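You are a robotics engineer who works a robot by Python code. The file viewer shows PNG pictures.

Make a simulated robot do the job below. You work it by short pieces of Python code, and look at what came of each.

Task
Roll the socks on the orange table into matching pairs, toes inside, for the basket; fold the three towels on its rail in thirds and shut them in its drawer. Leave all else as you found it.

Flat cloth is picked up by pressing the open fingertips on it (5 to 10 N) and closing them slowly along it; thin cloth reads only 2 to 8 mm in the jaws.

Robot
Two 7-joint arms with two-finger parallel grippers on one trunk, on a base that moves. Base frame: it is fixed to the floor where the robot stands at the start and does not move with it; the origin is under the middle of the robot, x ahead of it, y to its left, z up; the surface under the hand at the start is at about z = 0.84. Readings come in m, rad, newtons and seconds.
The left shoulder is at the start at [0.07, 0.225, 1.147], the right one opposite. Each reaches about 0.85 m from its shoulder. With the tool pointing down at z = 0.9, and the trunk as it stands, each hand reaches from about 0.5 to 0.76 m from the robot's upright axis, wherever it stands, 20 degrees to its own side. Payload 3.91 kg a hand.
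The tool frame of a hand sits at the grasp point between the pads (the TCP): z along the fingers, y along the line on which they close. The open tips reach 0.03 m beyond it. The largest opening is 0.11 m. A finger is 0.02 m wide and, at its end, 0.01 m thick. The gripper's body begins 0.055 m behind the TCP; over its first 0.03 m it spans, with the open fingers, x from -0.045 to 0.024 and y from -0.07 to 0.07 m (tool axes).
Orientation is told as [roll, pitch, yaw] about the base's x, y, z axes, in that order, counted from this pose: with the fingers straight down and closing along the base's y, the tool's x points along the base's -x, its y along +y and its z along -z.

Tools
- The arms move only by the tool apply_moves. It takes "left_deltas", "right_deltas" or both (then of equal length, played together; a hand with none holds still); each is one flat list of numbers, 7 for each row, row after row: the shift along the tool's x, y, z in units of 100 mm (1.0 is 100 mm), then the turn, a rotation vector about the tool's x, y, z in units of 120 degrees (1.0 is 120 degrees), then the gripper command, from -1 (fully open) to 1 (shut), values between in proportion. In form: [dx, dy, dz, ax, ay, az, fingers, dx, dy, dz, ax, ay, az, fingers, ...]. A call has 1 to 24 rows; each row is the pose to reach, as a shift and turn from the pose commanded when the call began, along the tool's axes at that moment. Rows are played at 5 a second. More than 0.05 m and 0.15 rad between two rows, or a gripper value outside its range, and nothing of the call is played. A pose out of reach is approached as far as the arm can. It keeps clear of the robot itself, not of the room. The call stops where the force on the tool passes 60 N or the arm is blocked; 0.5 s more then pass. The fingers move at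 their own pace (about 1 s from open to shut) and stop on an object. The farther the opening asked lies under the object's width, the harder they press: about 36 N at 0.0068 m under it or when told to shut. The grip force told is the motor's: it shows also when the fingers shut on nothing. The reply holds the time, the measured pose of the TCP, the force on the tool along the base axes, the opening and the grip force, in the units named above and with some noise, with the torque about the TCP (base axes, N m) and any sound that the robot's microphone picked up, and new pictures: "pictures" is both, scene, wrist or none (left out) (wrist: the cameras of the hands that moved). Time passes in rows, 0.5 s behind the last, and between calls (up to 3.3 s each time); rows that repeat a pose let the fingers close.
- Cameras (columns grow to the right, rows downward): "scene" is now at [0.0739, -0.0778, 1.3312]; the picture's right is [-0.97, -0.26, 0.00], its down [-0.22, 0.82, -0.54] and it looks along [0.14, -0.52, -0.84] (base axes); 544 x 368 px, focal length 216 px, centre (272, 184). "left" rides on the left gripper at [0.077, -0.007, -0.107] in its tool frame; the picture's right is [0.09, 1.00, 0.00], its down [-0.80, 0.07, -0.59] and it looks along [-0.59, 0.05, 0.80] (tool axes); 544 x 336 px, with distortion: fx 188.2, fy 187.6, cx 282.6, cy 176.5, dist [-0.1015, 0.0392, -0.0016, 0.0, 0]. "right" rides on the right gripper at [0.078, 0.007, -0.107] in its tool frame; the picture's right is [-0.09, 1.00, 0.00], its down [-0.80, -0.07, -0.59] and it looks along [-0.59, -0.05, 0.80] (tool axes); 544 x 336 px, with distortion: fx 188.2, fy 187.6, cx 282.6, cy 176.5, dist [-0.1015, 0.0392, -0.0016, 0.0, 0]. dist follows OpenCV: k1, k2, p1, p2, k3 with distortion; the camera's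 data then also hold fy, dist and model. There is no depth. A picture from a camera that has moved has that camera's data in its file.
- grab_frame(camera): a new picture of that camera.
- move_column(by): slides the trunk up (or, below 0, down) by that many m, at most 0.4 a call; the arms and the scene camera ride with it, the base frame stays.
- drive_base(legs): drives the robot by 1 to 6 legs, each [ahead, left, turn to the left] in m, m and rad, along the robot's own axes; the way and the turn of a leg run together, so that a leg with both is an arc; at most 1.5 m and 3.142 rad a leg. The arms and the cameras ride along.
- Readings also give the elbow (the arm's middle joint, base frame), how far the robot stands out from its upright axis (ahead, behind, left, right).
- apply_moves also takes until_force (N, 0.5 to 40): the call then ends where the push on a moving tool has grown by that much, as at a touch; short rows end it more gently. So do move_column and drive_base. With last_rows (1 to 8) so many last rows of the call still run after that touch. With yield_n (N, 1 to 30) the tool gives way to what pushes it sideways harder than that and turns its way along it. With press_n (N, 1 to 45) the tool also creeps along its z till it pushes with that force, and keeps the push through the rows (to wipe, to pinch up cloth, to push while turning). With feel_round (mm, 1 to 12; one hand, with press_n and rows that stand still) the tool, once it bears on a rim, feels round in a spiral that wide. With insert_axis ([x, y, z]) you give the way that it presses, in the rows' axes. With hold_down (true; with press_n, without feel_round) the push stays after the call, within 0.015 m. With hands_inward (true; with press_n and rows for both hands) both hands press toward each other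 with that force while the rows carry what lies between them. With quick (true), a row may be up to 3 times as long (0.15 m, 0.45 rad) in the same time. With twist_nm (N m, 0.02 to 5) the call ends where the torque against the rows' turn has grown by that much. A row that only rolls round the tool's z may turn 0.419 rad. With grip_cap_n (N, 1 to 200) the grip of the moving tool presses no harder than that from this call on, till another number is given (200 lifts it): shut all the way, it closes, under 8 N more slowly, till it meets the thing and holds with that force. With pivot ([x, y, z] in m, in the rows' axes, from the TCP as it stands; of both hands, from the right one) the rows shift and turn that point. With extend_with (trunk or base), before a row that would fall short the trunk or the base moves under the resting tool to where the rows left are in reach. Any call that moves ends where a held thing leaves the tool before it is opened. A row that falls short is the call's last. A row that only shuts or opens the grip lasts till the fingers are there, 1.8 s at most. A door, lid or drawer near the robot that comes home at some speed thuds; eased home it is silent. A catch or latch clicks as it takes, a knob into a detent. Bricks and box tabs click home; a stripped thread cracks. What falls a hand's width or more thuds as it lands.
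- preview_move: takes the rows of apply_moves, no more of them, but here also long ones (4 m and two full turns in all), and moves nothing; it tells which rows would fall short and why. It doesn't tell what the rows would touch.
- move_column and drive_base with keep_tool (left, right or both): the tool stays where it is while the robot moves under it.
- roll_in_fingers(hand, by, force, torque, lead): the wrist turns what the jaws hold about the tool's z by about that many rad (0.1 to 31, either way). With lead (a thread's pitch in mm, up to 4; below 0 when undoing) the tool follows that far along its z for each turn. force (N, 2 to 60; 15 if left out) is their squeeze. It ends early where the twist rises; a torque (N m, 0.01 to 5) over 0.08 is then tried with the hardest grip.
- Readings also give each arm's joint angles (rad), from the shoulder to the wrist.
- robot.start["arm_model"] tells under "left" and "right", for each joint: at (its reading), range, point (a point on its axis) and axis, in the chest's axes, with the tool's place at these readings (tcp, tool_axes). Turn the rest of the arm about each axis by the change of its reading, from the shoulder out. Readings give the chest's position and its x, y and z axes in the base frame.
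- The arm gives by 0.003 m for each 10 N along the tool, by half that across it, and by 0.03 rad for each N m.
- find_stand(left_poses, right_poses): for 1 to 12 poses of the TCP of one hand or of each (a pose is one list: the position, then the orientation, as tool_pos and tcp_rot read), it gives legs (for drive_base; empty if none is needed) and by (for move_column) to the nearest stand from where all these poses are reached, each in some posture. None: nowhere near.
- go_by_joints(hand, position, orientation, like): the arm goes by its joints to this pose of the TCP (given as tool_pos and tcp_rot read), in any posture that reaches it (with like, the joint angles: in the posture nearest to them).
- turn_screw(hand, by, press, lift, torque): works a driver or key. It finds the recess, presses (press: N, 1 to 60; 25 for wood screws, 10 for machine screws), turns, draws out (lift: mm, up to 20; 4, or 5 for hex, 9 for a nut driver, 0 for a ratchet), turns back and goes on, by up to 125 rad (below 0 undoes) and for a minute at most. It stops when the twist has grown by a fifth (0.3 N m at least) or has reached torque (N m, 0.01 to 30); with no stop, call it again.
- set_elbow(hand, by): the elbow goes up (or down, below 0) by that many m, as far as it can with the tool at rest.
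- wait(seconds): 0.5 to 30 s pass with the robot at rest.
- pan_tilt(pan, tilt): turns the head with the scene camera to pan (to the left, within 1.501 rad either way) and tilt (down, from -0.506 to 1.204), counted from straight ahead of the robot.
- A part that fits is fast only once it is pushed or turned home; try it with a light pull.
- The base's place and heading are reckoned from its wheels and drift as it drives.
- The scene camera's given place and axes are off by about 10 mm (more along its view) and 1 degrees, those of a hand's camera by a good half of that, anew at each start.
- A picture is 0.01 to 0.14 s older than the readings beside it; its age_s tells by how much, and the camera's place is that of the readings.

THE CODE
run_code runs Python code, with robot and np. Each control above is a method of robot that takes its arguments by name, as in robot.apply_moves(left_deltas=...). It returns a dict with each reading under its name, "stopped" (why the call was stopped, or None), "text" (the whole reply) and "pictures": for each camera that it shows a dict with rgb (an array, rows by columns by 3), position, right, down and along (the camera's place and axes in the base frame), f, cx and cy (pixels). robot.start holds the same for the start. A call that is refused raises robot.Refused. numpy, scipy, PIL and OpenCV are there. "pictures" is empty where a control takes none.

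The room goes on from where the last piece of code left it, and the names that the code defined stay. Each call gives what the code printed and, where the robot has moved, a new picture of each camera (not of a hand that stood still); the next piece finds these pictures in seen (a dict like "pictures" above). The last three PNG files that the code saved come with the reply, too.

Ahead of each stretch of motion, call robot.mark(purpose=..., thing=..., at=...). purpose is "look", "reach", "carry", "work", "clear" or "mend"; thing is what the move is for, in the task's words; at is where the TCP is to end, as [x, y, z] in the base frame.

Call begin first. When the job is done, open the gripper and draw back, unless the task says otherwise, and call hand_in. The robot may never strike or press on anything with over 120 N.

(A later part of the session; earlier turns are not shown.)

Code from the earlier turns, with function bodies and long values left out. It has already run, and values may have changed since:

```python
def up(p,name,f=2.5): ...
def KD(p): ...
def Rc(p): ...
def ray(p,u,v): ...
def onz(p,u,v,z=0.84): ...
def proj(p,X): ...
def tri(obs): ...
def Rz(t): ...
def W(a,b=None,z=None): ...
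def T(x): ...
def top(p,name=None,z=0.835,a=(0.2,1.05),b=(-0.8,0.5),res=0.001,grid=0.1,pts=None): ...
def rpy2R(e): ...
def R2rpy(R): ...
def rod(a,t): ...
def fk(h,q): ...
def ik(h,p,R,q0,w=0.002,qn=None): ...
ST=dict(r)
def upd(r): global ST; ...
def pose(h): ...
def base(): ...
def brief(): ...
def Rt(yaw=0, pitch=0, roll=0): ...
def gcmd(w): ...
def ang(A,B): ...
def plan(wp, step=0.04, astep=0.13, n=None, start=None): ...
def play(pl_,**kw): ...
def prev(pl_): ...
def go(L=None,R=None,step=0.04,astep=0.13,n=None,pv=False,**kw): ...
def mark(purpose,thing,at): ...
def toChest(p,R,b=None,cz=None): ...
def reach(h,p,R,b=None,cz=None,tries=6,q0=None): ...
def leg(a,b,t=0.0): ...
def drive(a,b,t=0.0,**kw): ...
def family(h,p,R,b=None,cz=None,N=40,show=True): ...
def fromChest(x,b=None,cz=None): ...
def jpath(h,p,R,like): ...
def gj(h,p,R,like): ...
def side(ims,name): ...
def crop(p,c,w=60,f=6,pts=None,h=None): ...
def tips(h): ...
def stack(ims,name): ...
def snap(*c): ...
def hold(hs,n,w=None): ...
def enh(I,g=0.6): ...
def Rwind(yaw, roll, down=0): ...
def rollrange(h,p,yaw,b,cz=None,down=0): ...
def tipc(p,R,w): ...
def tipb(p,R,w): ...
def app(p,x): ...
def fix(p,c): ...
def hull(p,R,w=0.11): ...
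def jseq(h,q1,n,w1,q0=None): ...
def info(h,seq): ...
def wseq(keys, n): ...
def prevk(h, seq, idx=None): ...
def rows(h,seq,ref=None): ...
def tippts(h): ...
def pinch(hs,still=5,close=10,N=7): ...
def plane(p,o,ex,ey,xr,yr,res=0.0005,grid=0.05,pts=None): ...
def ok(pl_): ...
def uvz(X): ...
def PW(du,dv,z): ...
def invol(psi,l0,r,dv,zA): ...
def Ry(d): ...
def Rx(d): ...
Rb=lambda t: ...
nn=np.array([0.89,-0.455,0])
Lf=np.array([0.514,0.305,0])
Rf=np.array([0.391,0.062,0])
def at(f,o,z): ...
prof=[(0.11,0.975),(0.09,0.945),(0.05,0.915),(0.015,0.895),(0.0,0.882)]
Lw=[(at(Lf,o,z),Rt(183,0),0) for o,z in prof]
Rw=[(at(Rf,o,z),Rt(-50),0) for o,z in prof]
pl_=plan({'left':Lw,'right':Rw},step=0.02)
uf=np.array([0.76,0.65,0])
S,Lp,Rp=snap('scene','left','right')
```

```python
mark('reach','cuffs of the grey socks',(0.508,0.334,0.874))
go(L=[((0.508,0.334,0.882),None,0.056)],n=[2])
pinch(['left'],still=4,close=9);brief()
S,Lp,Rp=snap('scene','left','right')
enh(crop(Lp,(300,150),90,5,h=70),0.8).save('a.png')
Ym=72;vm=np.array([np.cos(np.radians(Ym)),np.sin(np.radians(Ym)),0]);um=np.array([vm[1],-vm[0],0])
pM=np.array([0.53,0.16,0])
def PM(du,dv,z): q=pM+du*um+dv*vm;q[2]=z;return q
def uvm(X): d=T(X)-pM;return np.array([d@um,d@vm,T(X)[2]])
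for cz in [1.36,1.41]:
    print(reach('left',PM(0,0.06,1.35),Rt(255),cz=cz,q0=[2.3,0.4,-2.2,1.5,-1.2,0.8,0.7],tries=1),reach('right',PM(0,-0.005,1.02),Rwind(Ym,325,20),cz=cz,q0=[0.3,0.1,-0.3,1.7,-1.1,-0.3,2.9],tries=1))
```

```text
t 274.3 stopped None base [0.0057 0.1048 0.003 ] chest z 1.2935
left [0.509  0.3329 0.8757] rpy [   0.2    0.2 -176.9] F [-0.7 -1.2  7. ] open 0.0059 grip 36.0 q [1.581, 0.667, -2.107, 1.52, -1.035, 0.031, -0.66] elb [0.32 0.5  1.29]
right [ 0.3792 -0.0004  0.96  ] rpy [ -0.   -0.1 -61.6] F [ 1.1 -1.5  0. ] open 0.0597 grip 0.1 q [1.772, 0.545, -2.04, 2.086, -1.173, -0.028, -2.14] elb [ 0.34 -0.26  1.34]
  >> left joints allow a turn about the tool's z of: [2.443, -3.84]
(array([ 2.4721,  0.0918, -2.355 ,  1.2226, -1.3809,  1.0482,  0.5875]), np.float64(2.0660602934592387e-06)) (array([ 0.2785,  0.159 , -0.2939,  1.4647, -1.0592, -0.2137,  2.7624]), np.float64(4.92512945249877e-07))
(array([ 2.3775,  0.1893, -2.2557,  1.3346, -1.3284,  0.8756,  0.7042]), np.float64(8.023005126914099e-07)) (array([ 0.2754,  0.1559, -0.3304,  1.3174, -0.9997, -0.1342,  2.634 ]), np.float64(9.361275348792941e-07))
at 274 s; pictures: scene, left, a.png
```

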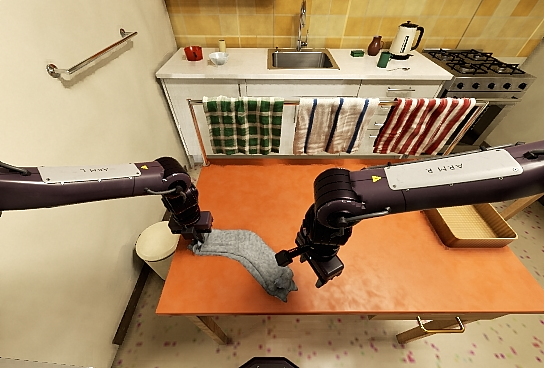

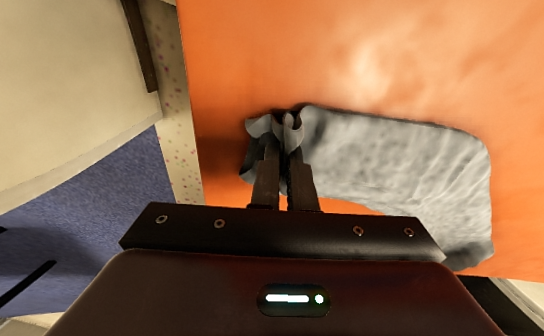

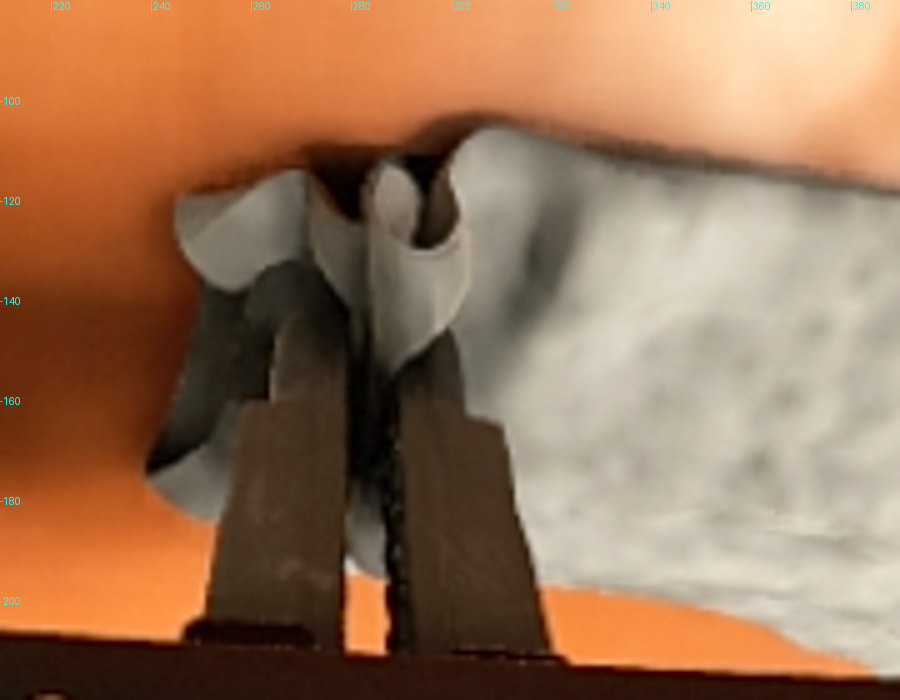

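```python
pL=pose('left')[0];pR=pose('right')[0]
sqL=plan({'left':[((0.51,0.30,0.98),Rt(190),0),((0.525,0.235,1.12),Rt(222),0),(PM(0,0.06,1.26),Rt(252),0)]},n=[7,8,9])['left']
sqR=wseq([(pR,Ym,-46.4,89.99,0.06),((0.44,-0.05,0.99),Ym,35,45,0.09),(PM(0,-0.19,0.99),Ym,120,5,0.105)],[12,12])
info('left',sqL);info('right',sqR)
mark('work','grey socks, hung from their cuffs for rolling',PM(0,0.06,1.36))
if ok({'left':sqL,'right':sqR}):
    r=play({'left':sqL,'right':sqR})
    if not r['stopped']: upd(robot.move_column(by=0.10))
brief()
S,Lp,Rp=snap('scene','left','right')
enh(crop(S,(250,170),80,5,h=100),0.9).save('a.png')
```

```text
left 24 max step 0.021 max turn 0.07 lowest 0.86
right 24 max step 0.01 max turn 0.137 lowest 0.92
t 282.4 stopped None base [0.0057 0.1048 0.003 ] chest z 1.3931
left [0.5501 0.2163 1.3545] rpy [  -0.5    0.2 -108.4] F [-0.2  0.5 -2.5] open 0.0057 grip 36.2 q [2.456, 0.157, -2.321, 1.33, -1.312, 0.967, 0.627] elb [0.28 0.36 1.62]
right [ 0.4727 -0.0212  1.0896] rpy [-84.5 -29.7 159. ] F [ 2.8 -1.3 -3.4] open 0.1056 grip 0.0 q [1.018, 1.171, -1.822, 1.792, 0.323, 0.641, -0.005] elb [ 0.19 -0.39  1.32]
at 283 s; pictures: scene, right, left, a.png
```

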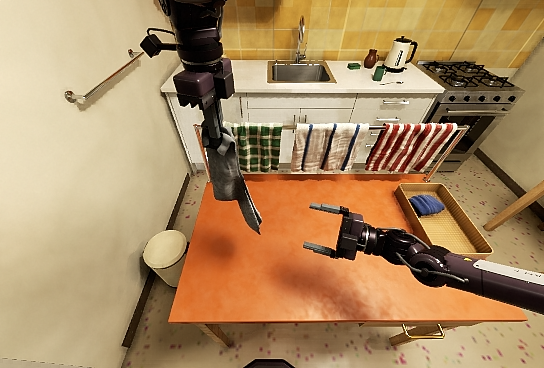

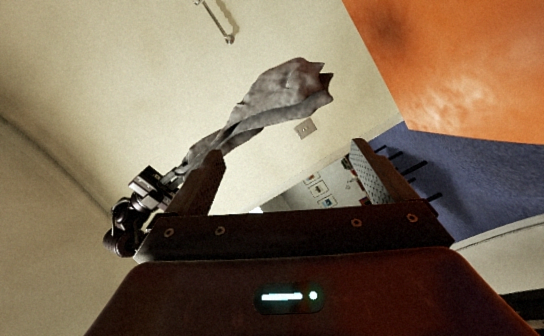

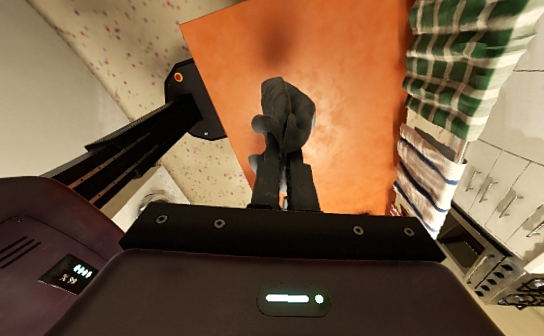

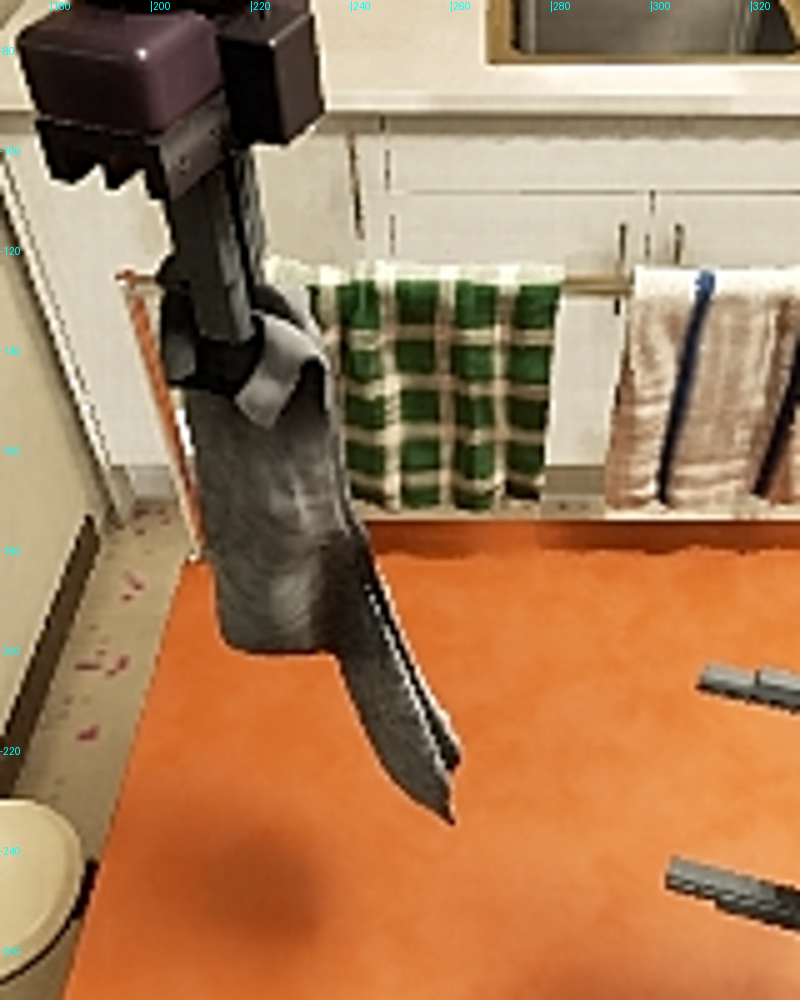

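```python
enh(crop(Rp,(265,110),90,6,h=70),0.8).save('a.png')
for n,o in dict(nearA=[(S,260.5,235),(Rp,333,99)],nearB=[(S,260.5,235),(Rp,333,74)],farA=[(S,262,223),(Rp,324,64)],farB=[(S,262,223),(Rp,333,74)],farC=[(S,262,223),(Rp,333,99)],ball=[(S,247,222),(Rp,298,119)]).items():
    X,e=tri(o);print(n,uvm(X),e)
print(uvm(W(pose('left')[0])))
```

```text
nearA [-0.0237 -0.0365  1.0172] [array([-0. , -0.7]), array([1.4, 0.7])]
nearB [-0.0046 -0.0288  0.9967] [array([ 0. , -3.2]), array([6.5, 3.2])]
farA [ 0.0208 -0.0244  1.0056] [array([-0. ,  0.2]), array([-0.5, -0.2])]
farB [ 0.011  -0.0282  1.0071] [array([0. , 2.8]), array([-6.1, -2.5])]
farC [-0.0085 -0.0369  1.0275] [array([0.3, 5.2]), array([-10.6,  -4.4])]
ball [-0.0289 -0.0005  1.0739] [array([ 0. , -0.4]), array([0.7, 0.3])]
[0.0017 0.0598 1.3545]
at 283 s; pictures: a.png
```

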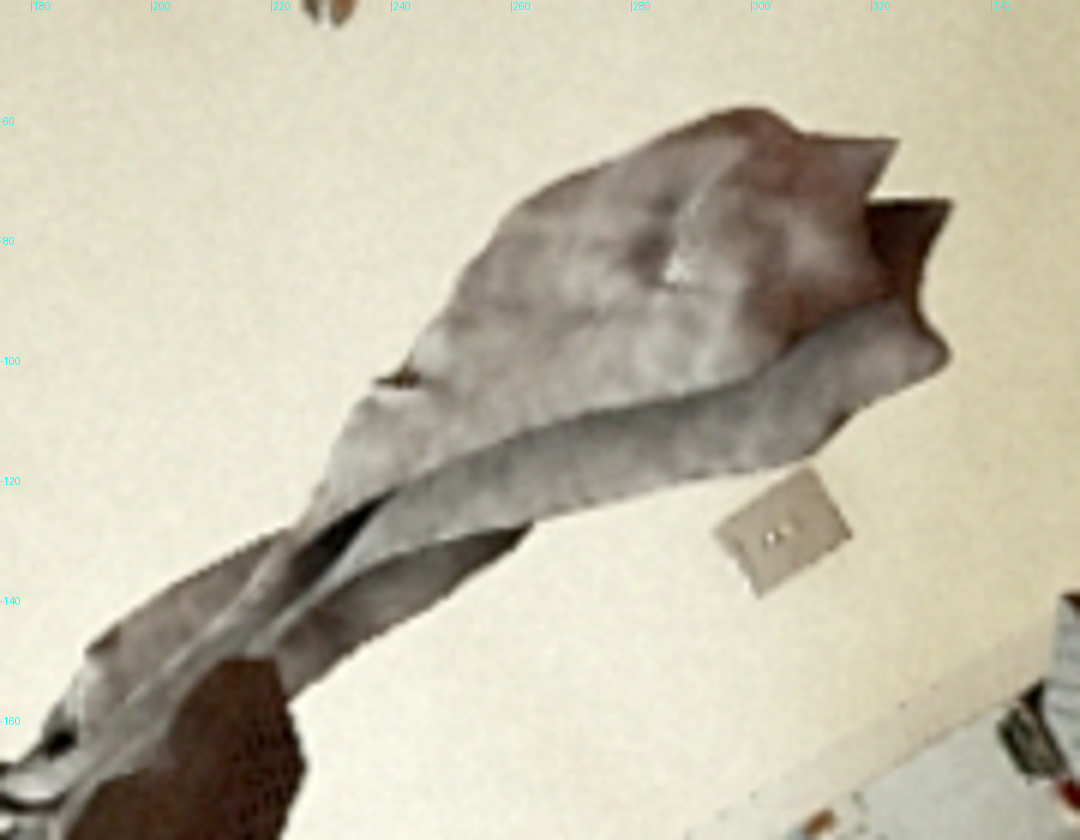

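```python
pL=pose('left')[0];pR,RR=pose('right')
sqL=plan({'left':[(PM(-0.055,0.04,1.355),Rt(326),0),(None,None,0)]},n=[11,3])['left']
sqR=[(pR,RR@Rz(np.radians(a)),0.11) for a in np.linspace(0,200,15)[1:]]
mark('reach','toes of the grey socks',PM(0.015,0.0,1.045))
if ok({'left':sqL,'right':sqR}): play({'left':sqL,'right':sqR});brief()
S,Lp,Rp=snap('scene','left','right')
side([enh(crop(S,(235,190),55,6,h=65),0.9),enh(crop(Rp,(290,90),80,4,h=90),0.8)],'a.png')
```

```text
t 286.6 stopped None base [0.0057 0.1048 0.003 ] chest z 1.3923
left [0.4897 0.2147 1.3558] rpy [ -0.1   0.  -34. ] F [ 1.3  1.8 -2.3] open 0.0057 grip 36.3 q [2.553, 0.316, -2.213, 1.628, -1.29, 0.897, 2.108] elb [0.25 0.41 1.63]
right [ 0.4723 -0.0211  1.0903] rpy [ 82.2  49.7 -23.9] F [ 0.8 -2.6 -2.7] open 0.1096 grip 0.1 q [0.084, 0.932, -0.469, 1.775, -0.572, 0.599, 3.016] elb [ 0.11 -0.36  1.21]
  >> left joints allow a turn about the tool's z of: [5.411, -0.873]
  >> right joints allow a turn about the tool's z of: [0.349, -6.283]
at 287 s; pictures: scene, right, left, a.png
```

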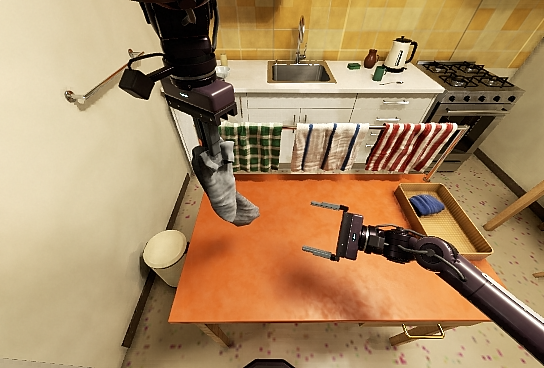

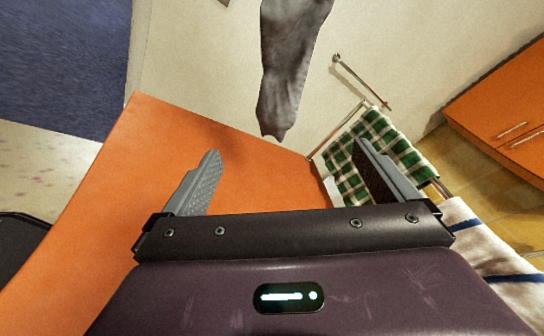

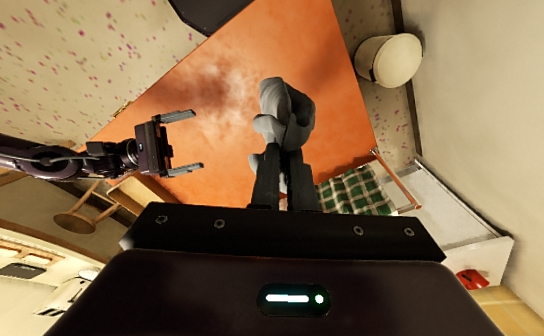

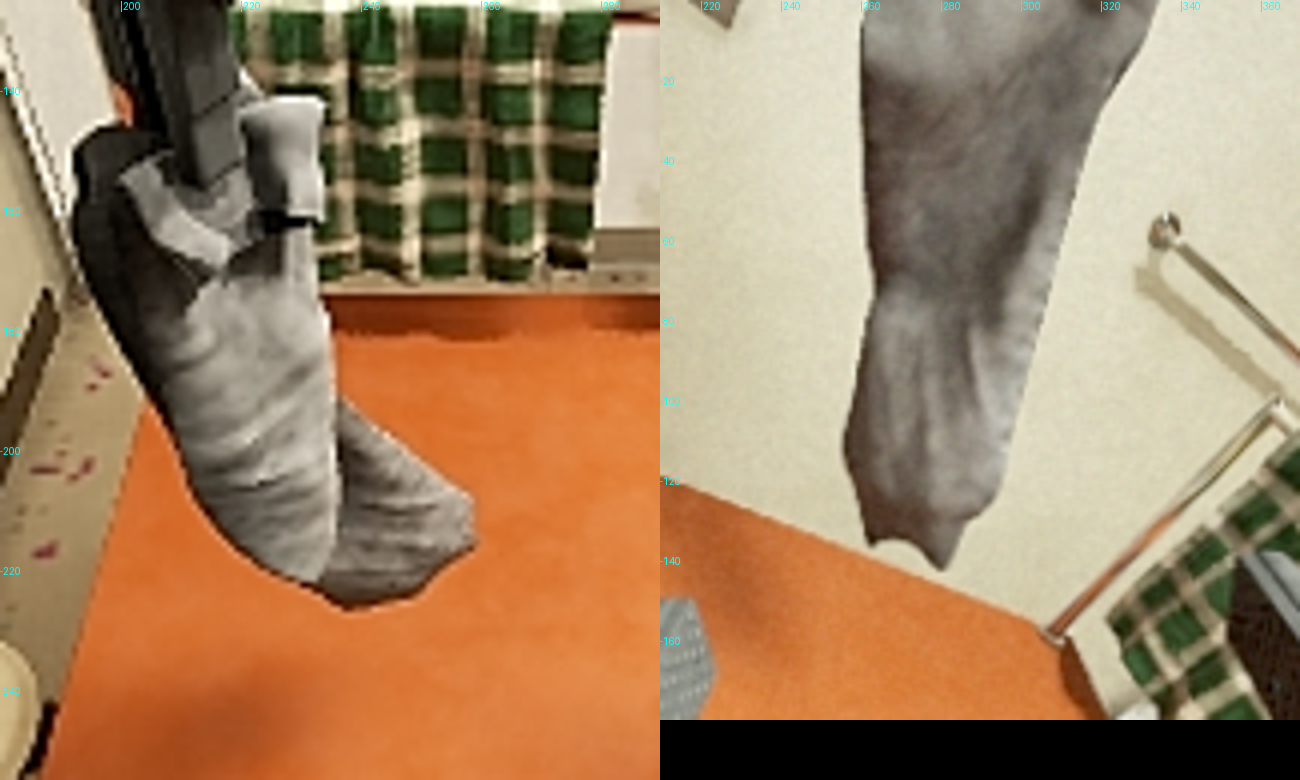

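```python
for sp in [(259.5,215),(250,223),(239,227),(258,207)]:
    for rp in [(262,136),(280,143),(294,121),(255.5,112)]:
        X,e=tri([(S,*sp),(Rp,*rp)])
        if np.abs(e).max()<3: print(sp,rp,uvm(X),e)
enh(crop(S,(245,208),25,16,h=25),0.9).save('a.png')
```

```text
(239, 227) (262, 136) [0.0023 0.0492 0.976 ] [array([ 0.1, -0.6]), array([-0.9,  0. ])]
(239, 227) (255.5, 112) [-0.0296  0.0297  1.0241] [array([-0.1,  1.1]), array([ 1.9, -0.1])]
at 287 s; pictures: a.png
```

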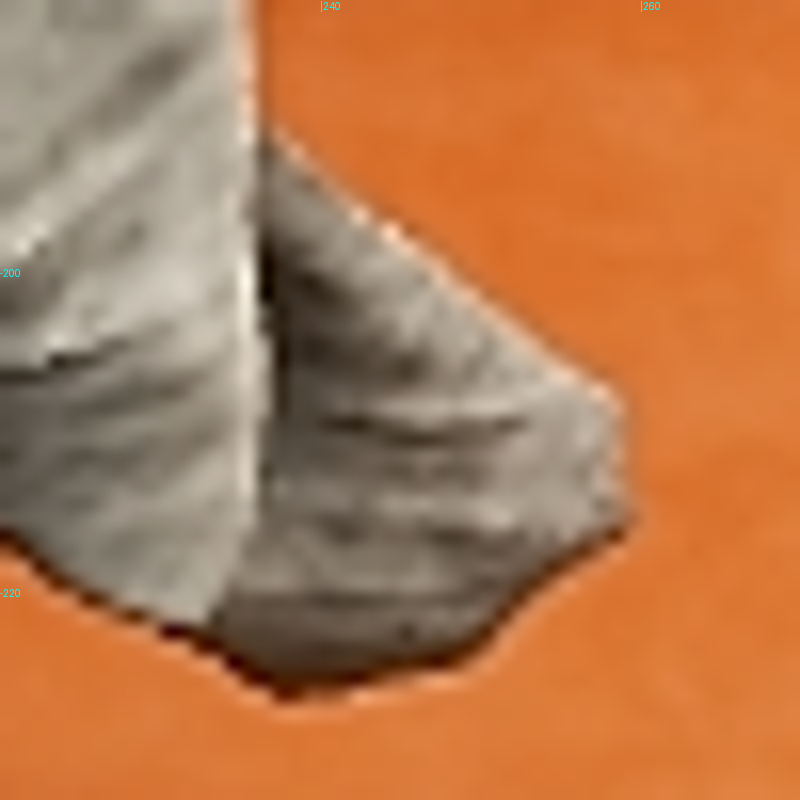

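```python
S,Lp,Rp=snap('scene','left','right')
pts=W(np.array([PM(0.031,-0.012,1.017),PM(0.031,0.035,1.006),PM(-0.055,0.04,1.325)]))
print(proj(S,pts),proj(Rp,pts))
for rp in [(262,136),(280,143),(294,121),(255.5,112)]:
    d=ray(Rp,*rp);o=np.array(Rp['position'])
    print(rp,[(np.round(uvm(o+d*t),3).tolist(),proj(S,o+d*t)[0].round().tolist()) for t in (0.30,0.33,0.36,0.39)])
side([enh(crop(S,(240,205),35,10,pts=proj(S,pts),h=35),0.9),enh(crop(Rp,(285,100),50,7,pts=proj(Rp,pts),h=50),0.8)],'a.png')
```

```text
[[259.3016 217.2424]
 [245.8231 215.3351]
 [211.7496 151.9535]] [[ 281.961   144.4599]
 [ 280.5026  136.0301]
 [ 447.8143 -326.7345]]
(262, 136) [([-0.007, -0.029, 1.02], [260.0, 228.0]), ([-0.004, -0.003, 1.006], [253.0, 227.0]), ([0.0, 0.023, 0.991], [246.0, 227.0]), ([0.004, 0.049, 0.977], [239.0, 226.0])]
(280, 143) [([0.022, -0.031, 1.027], [264.0, 219.0]), ([0.029, -0.005, 1.014], [257.0, 218.0]), ([0.035, 0.021, 1.0], [250.0, 217.0]), ([0.042, 0.047, 0.986], [244.0, 215.0])]
(294, 121) [([0.022, -0.015, 1.064], [258.0, 211.0]), ([0.029, 0.013, 1.054], [251.0, 209.0]), ([0.035, 0.04, 1.044], [244.0, 207.0]), ([0.042, 0.068, 1.034], [237.0, 205.0])]
(255.5, 112) [([-0.034, -0.016, 1.042], [252.0, 230.0]), ([-0.033, 0.012, 1.03], [244.0, 230.0]), ([-0.032, 0.039, 1.018], [236.0, 229.0]), ([-0.031, 0.067, 1.006], [228.0, 228.0])]
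at 287 s; pictures: a.png
```

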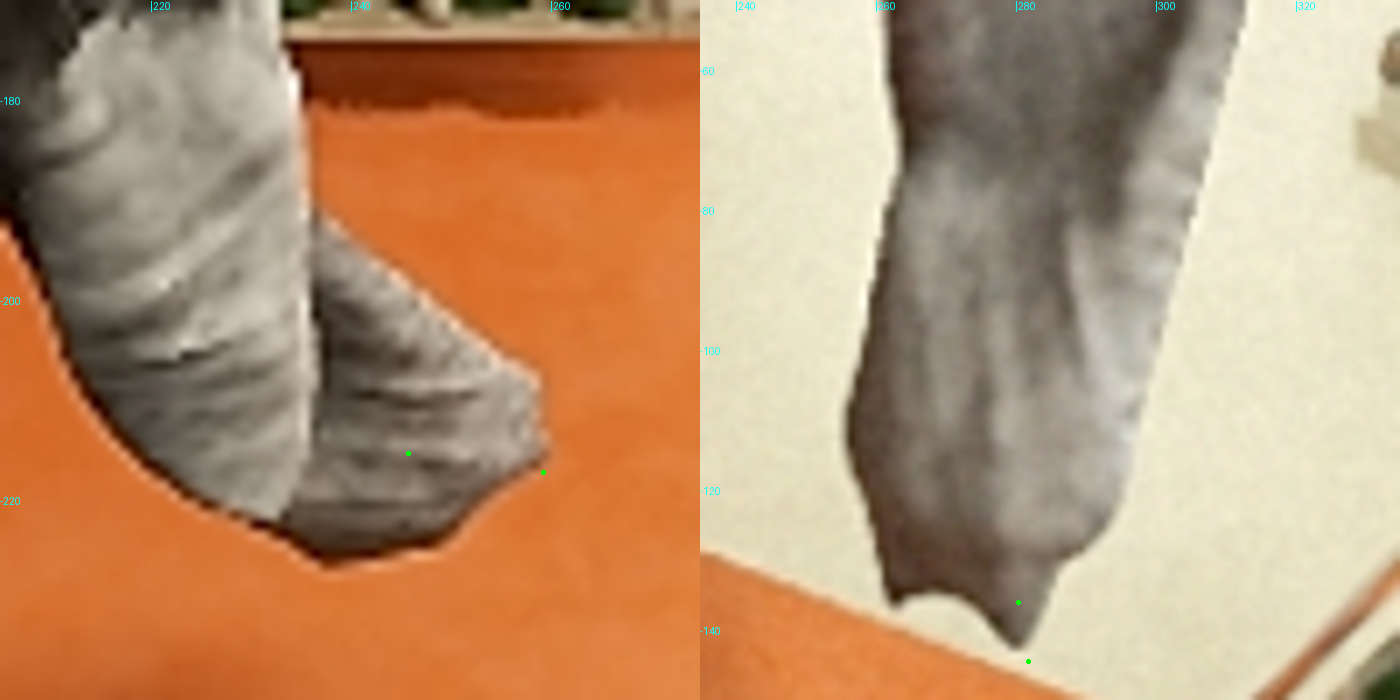

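```python
pL=pose('left')[0];pR,RR=pose('right')
sqL=plan({'left':[(PM(-0.018,0.065,1.355),Rt(291),0),(None,None,0)]},n=[7,3])['left']
sqR=wseq([(pR,Ym,320,5,0.11),(PM(0.005,-0.105,1.085),Ym,318,20,0.11)],[10])
if ok({'left':sqL,'right':sqR}): play({'left':sqL,'right':sqR});brief()
S,Lp,Rp=snap('scene','left','right')
side([enh(crop(S,(245,205),35,10,h=35),0.9),enh(crop(Rp,(285,115),70,5,h=70),0.8)],'a.png')
```

```text
t 289.2 stopped None base [0.0057 0.1048 0.003 ] chest z 1.3924
left [0.5324 0.228  1.3552] rpy [  0.1   0.2 -68.6] F [-0.6 -0.3 -2. ] open 0.0057 grip 36.1 q [2.545, 0.209, -2.37, 1.47, -1.199, 0.979, 1.419] elb [0.25 0.38 1.63]
right [0.502  0.0594 1.0852] rpy [ 61.8  44.2 -38.8] F [ 1.  -2.  -2.4] open 0.1096 grip 0.0 q [0.304, 0.716, -0.546, 1.782, -0.799, 0.133, 3.012] elb [ 0.16 -0.31  1.18]
  >> left joints allow a turn about the tool's z of: [4.538, -1.745]
  >> right joints allow a turn about the tool's z of: [0.175, -6.283]
at 289 s; pictures: scene, right, left, a.png
```

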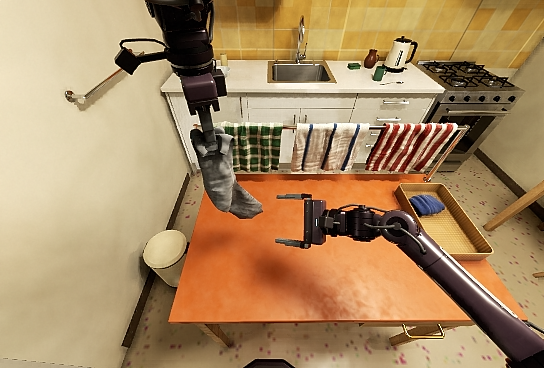

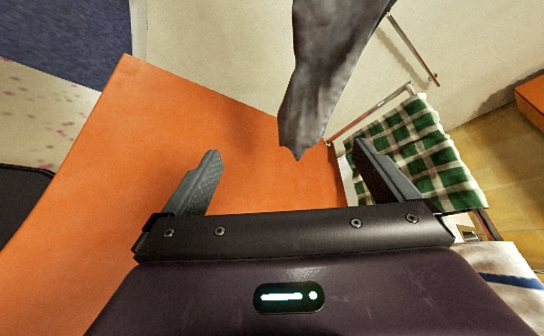

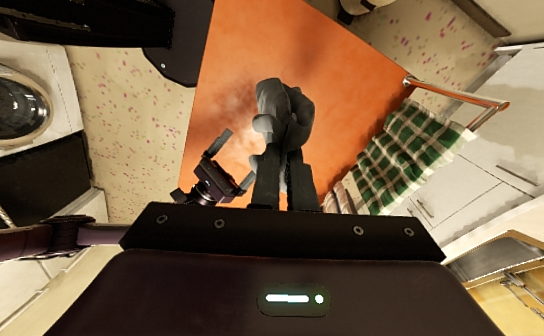

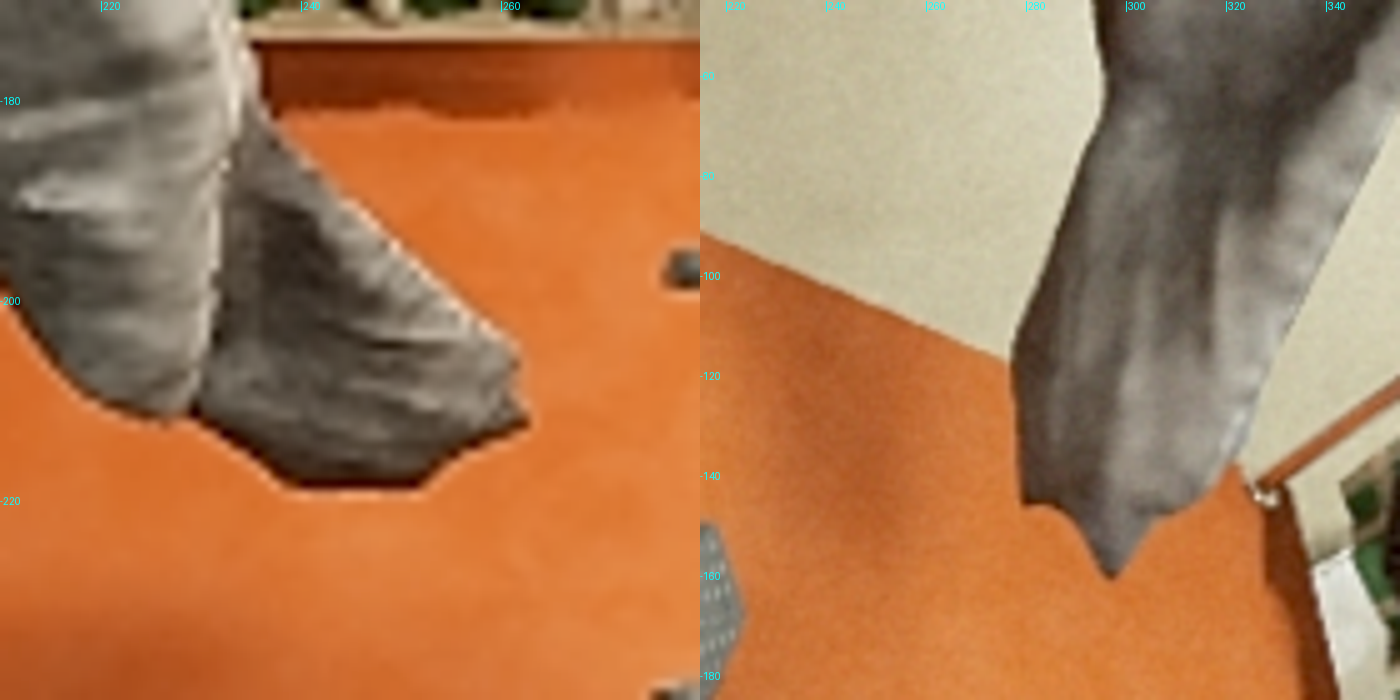

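```python
E={}
for n,o in dict(inner=[(S,263,212.3),(Rp,297,161)],outer=[(S,252,218.7),(Rp,279.5,146)],oball=[(S,239,218.7),(Rp,277,117)],iball=[(S,262,206),(Rp,321,139)]).items():
    X,e=tri(o);E[n]=uvm(X);print(n,E[n],e)
c=(E['oball']+E['iball'])/2;print(c)
pR=pose('right')[0]
tg=PM(c[0],c[1]-0.011,c[2]+0.005)
for roll in [326,320,314]:
    sqR=wseq([(pR,Ym,318,20,0.11),(tg,Ym,roll,24,0.11)],[5])
    if abs(c[0]-0.01)<0.03 and abs(c[2]-1.04)<0.02 and ok({'right':sqR}):
        play({'right':sqR});brief();break
S,Lp,Rp=snap('scene','left','right')
side([enh(crop(S,(250,205),40,9,h=40),0.9),enh(crop(Rp,(295,135),80,4,h=80),0.8)],'a.png')
```

```text
inner [ 0.0454 -0.0186  1.0243] [array([-0.1,  0.7]), array([1.6, 0.1])]
outer [0.0252 0.0119 1.0016] [array([-0. ,  0.8]), array([ 1.8, -0.1])]
oball [0.0025 0.0454 1.0161] [array([-0.,  1.]), array([ 2.2, -0.1])]
iball [ 0.0385 -0.0199  1.0712] [array([ 0.1, -0.5]), array([-1.3, -0.2])]
[0.0205 0.0128 1.0436]
t 291.4 stopped None base [0.0057 0.1048 0.003 ] chest z 1.3928
left [0.5326 0.2293 1.3551] rpy [  0.1   0.2 -68.6] F [-1.   1.  -1.4] open 0.0057 grip 36.5 q [2.545, 0.211, -2.37, 1.473, -1.199, 0.977, 1.421] elb [0.25 0.38 1.63]
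right [0.5504 0.1549 1.0477] rpy [ 51.3  49.  -49.3] F [ 1.  -0.9 -2.8] open 0.1096 grip 0.2 q [0.433, 0.307, -0.543, 1.443, -0.918, -0.133, 2.944] elb [ 0.22 -0.2   1.14]
  >> right joints allow a turn about the tool's z of: [0.349, -6.283]
at 291 s; pictures: scene, right, a.png
```

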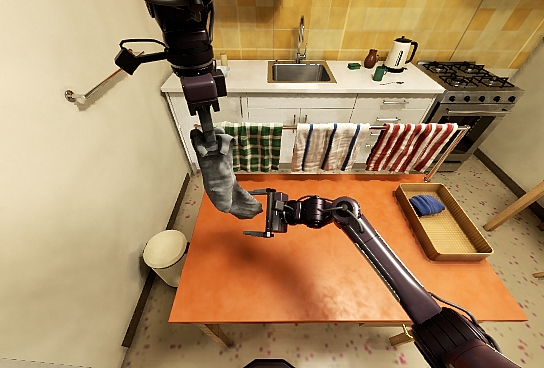

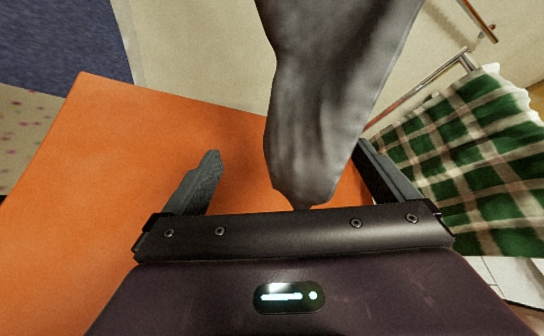

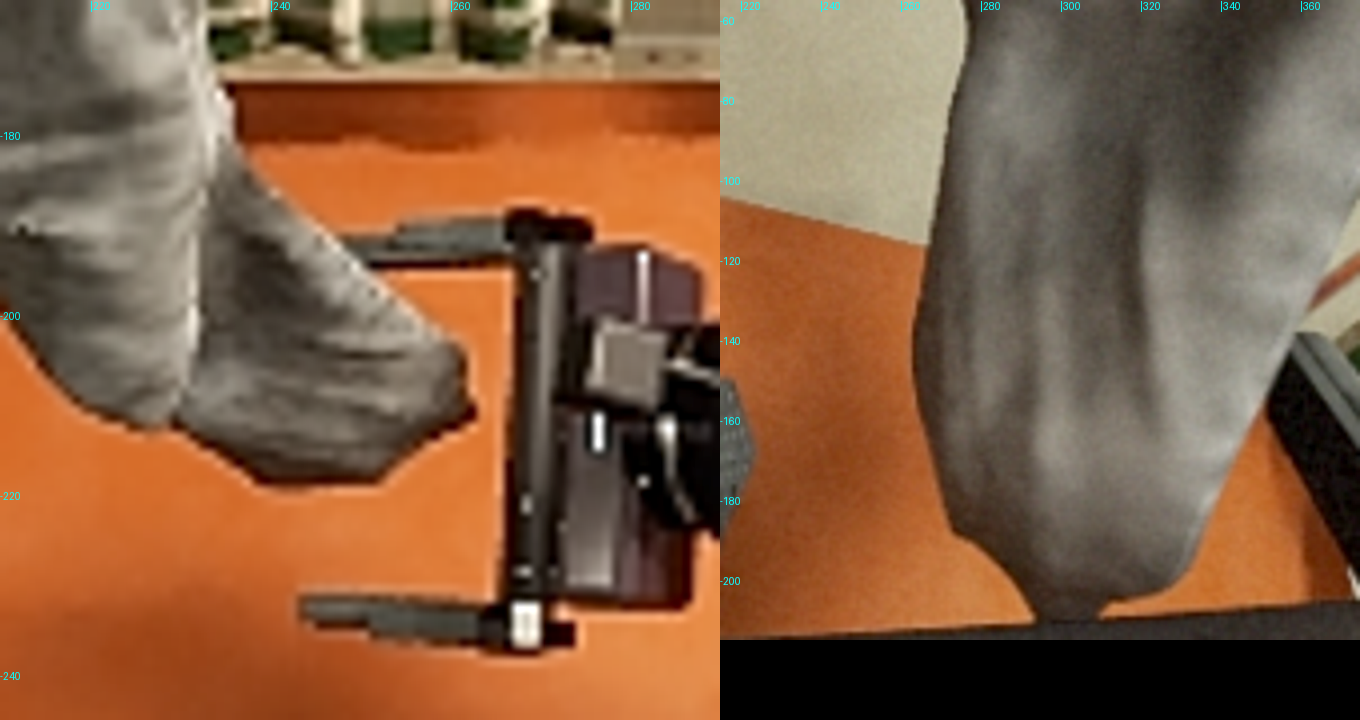

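```python
mark('work','grey socks, rolled from the toes',PM(0,0.02,1.11))
pR=pose('right')[0]
go(R=[(pR+[0,0,0.007]+0.003*vm,None,0.05),(None,None,0),(None,None,0)],n=[4,4,3]);brief()
pL=pose('left')[0];pR=pose('right')[0]
sqR=wseq([(pR,Ym,326,24,0),(PM(0.01,0.02,1.062),Ym,300,0,0),(PM(0,0.02,1.11),Ym,170,0,0)],[7,16])
sqL=plan({'left':[(PM(-0.005,0.03,1.345),Rt(256),0),(PM(-0.005,0.025,1.352),Rt(252),0)]},n=[7,16])['left']
if ST['right_opening']>0.0025 and ok({'left':sqL,'right':sqR}): play({'left':sqL,'right':sqR});brief()
S,Lp,Rp=snap('scene','left','right')
side([enh(crop(S,(240,180),50,7,h=55),0.9),enh(crop(Rp,(285,140),80,4,h=80),0.6)],'a.png')
```

```text
t 299.8 stopped None base [0.0057 0.1048 0.003 ] chest z 1.3931
left [0.5324 0.2291 1.3552] rpy [  0.1   0.2 -68.6] F [-0.8  0.7 -1.5] open 0.0057 grip 35.3 q [2.545, 0.211, -2.368, 1.473, -1.199, 0.976, 1.421] elb [0.25 0.38 1.63]
right [0.5512 0.1577 1.0556] rpy [ 50.9  49.4 -49.5] F [ 2.5 -1.7 -1.9] open 0.0046 grip 8.7 q [0.403, 0.227, -0.431, 1.433, -1.005, -0.211, 2.897] elb [ 0.21 -0.18  1.13]
  >> right joints allow a turn about the tool's z of: [0.349, -6.283]
t 305.6 stopped None base [0.0057 0.1048 0.003 ] chest z 1.3926
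left [0.5325 0.1839 1.3525] rpy [   0.2   -0.1 -108. ] F [ 0.  -0.1 -1.3] open 0.0055 grip 36.0 q [2.524, 0.124, -2.334, 1.433, -1.147, 1.004, 0.838] elb [0.26 0.35 1.63]
right [0.5352 0.1787 1.1095] rpy [-91.2 -80.  163.3] F [ 1.2 -0.9 -4. ] open 0.0044 grip 7.8 q [0.501, 0.49, -0.899, 1.543, -0.384, 0.353, 0.429] elb [ 0.22 -0.25  1.16]
  >> left joints allow a turn about the tool's z of: [4.014, -2.269]
  >> right joints allow a turn about the tool's z of: [3.142, -4.363]
at 306 s; pictures: scene, right, left, a.png
```

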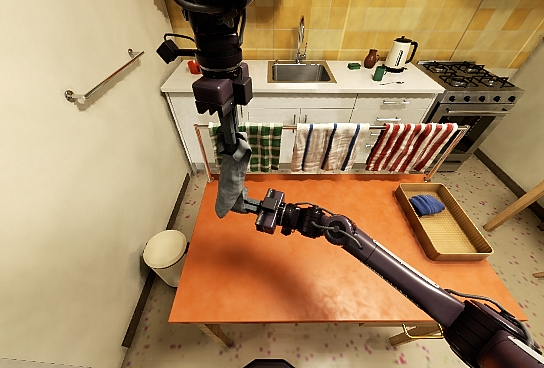

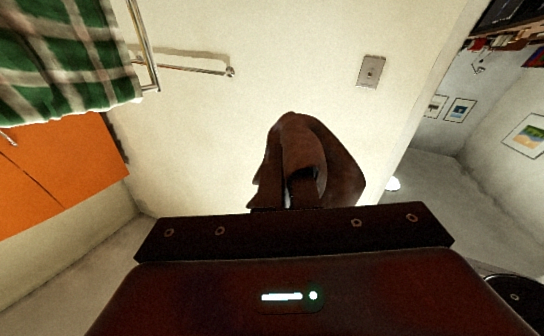

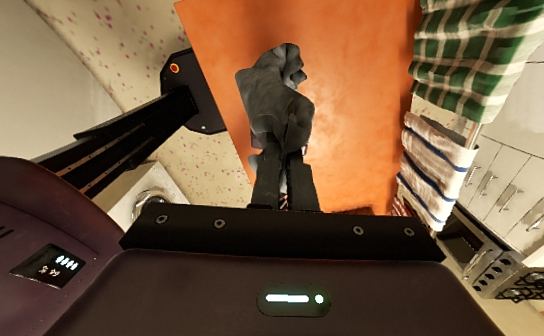

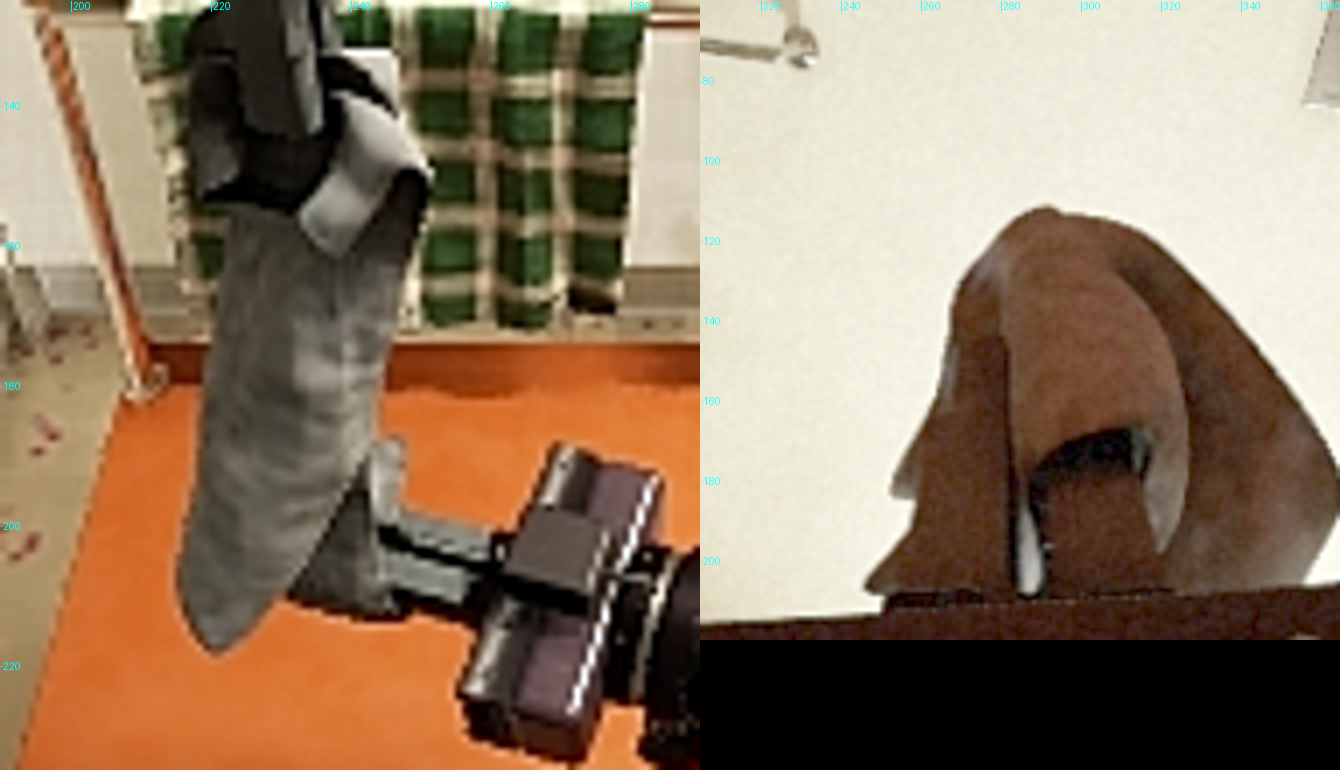

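```python
pL=pose('left')[0];pR=pose('right')[0]
sqR=wseq([(pR,Ym,170,0,0),(PM(0,0.02,1.116),Ym,130,0,0),(PM(0,0.02,1.145),Ym,0,0,0)],[5,16])
sqL=plan({'left':[(PM(-0.008,0.008,1.352),Rt(252),0),(PM(-0.008,0.008,1.34),Rt(252),0)]},n=[5,16])['left']
if ok({'left':sqL,'right':sqR}): play({'left':sqL,'right':sqR});brief()
S,Lp,Rp=snap('scene','left','right')
side([enh(crop(S,(245,175),50,7,h=55),0.9),enh(crop(Rp,(285,120),80,4,h=95),0.7)],'a.png')
```

```text
t 314.0 stopped None base [0.0057 0.1048 0.003 ] chest z 1.3931
left [0.525  0.1698 1.34  ] rpy [   0.2   -0.1 -108. ] F [0.1 0.3 0.3] open 0.0055 grip 36.0 q [2.498, 0.131, -2.285, 1.47, -1.143, 0.956, 0.895] elb [0.27 0.35 1.62]
right [0.5363 0.1798 1.1455] rpy [   8.1   89.9 -100.2] F [ 2.4 -3.  -2.8] open 0.0044 grip 7.0 q [0.972, 0.661, -1.552, 1.648, 0.169, 0.311, -2.091] elb [ 0.28 -0.29  1.25]
  >> left joints allow a turn about the tool's z of: [4.189, -2.269]
  >> right joints allow a turn about the tool's z of: [5.934, -1.396]
at 314 s; pictures: scene, right, left, a.png
```

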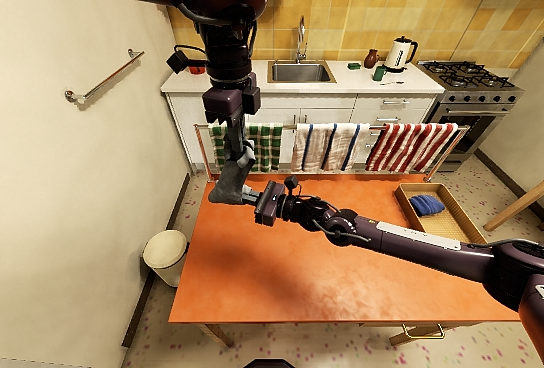

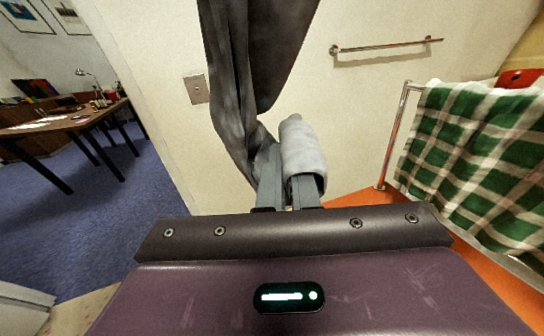

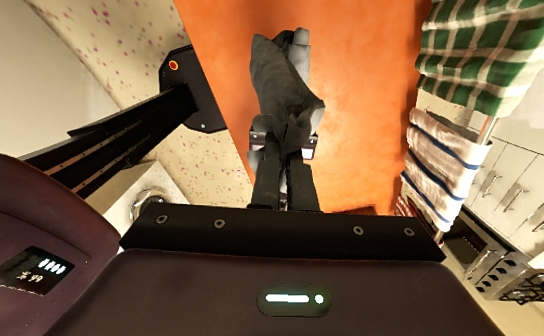

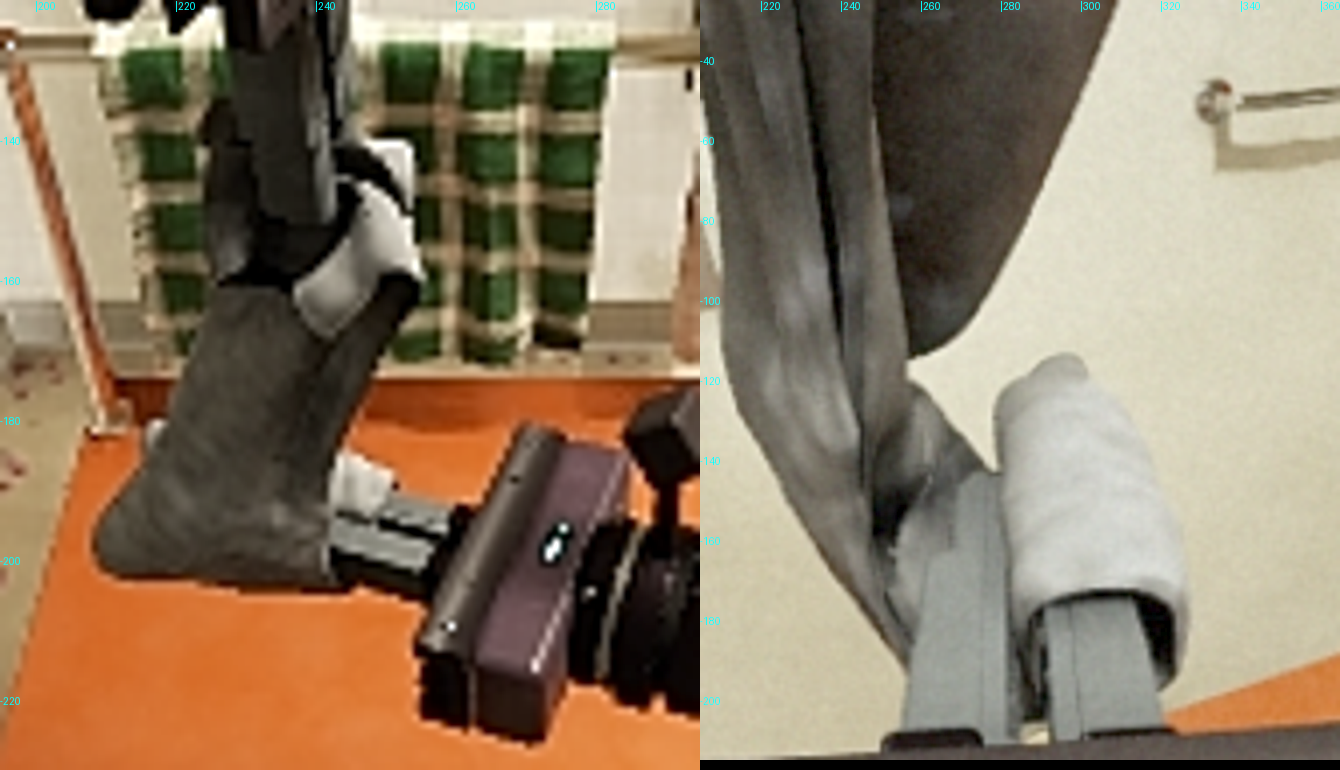

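```python
pL=pose('left')[0];pR=pose('right')[0];zA=1.165;pA=PM(0,0.02,zA)
def involm(psi,l0,r,dv,zA):
    q=np.radians(psi);l=l0-r*(q+np.pi)
    return PM(r*np.cos(q)-l*np.sin(q),dv,zA+0.03-r*np.sin(q)-l*np.cos(q))
good=False
for endroll in [-88,-82,-75]:
    sqR=wseq([(pR,Ym,0,0,0),(PM(0,0.02,1.155),Ym,-45,0,0),(pA,Ym,endroll,0,0.013),(pA,Ym,endroll,0,0.013)],[6,6,10])
    sqL=plan({'left':[(PM(-0.008,0.002,1.342),Rt(252),0),(PM(0.02,0.0,1.328),Rt(252),0),(involm(-135,0.136,0.024,0.004,zA),None,0),(involm(-95,0.136,0.024,0.01,zA),None,0),(involm(-65,0.134,0.024,0.014,zA),None,0)]},n=[6,6,3,4,3])['left']
    if ok({'left':sqL,'right':sqR}): good=True;break
print(endroll)
if good: play({'left':sqL,'right':sqR});brief()
S,Lp,Rp=snap('scene','left','right')
side([enh(crop(S,(245,170),50,7,h=55),0.9),enh(crop(Rp,(285,130),70,4,h=85),0.7),enh(crop(Lp,(260,130),70,3,h=85),0.7)],'a.png')
```

```text
NOT PLAYED: right hand would fall short: row 14, 15, 16, 17, 18, 19, 20, 21, 22 (row 14: joint 3, 7 at its end (1 is at the shoulder); short by 0.003 m and 0.035 rad; another posture of the arm reaches the last pose; with extend_with the robot looks for a place from which the rows are in reach)
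-82
t 319.1 stopped None base [0.0057 0.1048 0.003 ] chest z 1.3931
left [0.6175 0.1462 1.181 ] rpy [  -0.5   -0.1 -108. ] F [-4.1  3.4  3.7] open 0.0059 grip 36.4 q [1.976, -0.054, -2.285, 0.972, -1.173, 0.742, 0.712] elb [0.36 0.3  1.5 ]
right [0.5381 0.177  1.1623] rpy [ 89.8   8.  -17.9] F [ 6.  -4.  -7.1] open 0.0112 grip 0.1 q [1.59, 0.436, -2.447, 1.614, 0.864, 0.093, -3.023] elb [ 0.36 -0.24  1.38]
  >> left joints allow a turn about the tool's z of: [4.014, -2.443]
  >> right joints allow a turn about the tool's z of: [6.283, 0.0]
at 319 s; pictures: scene, right, left, a.png
```

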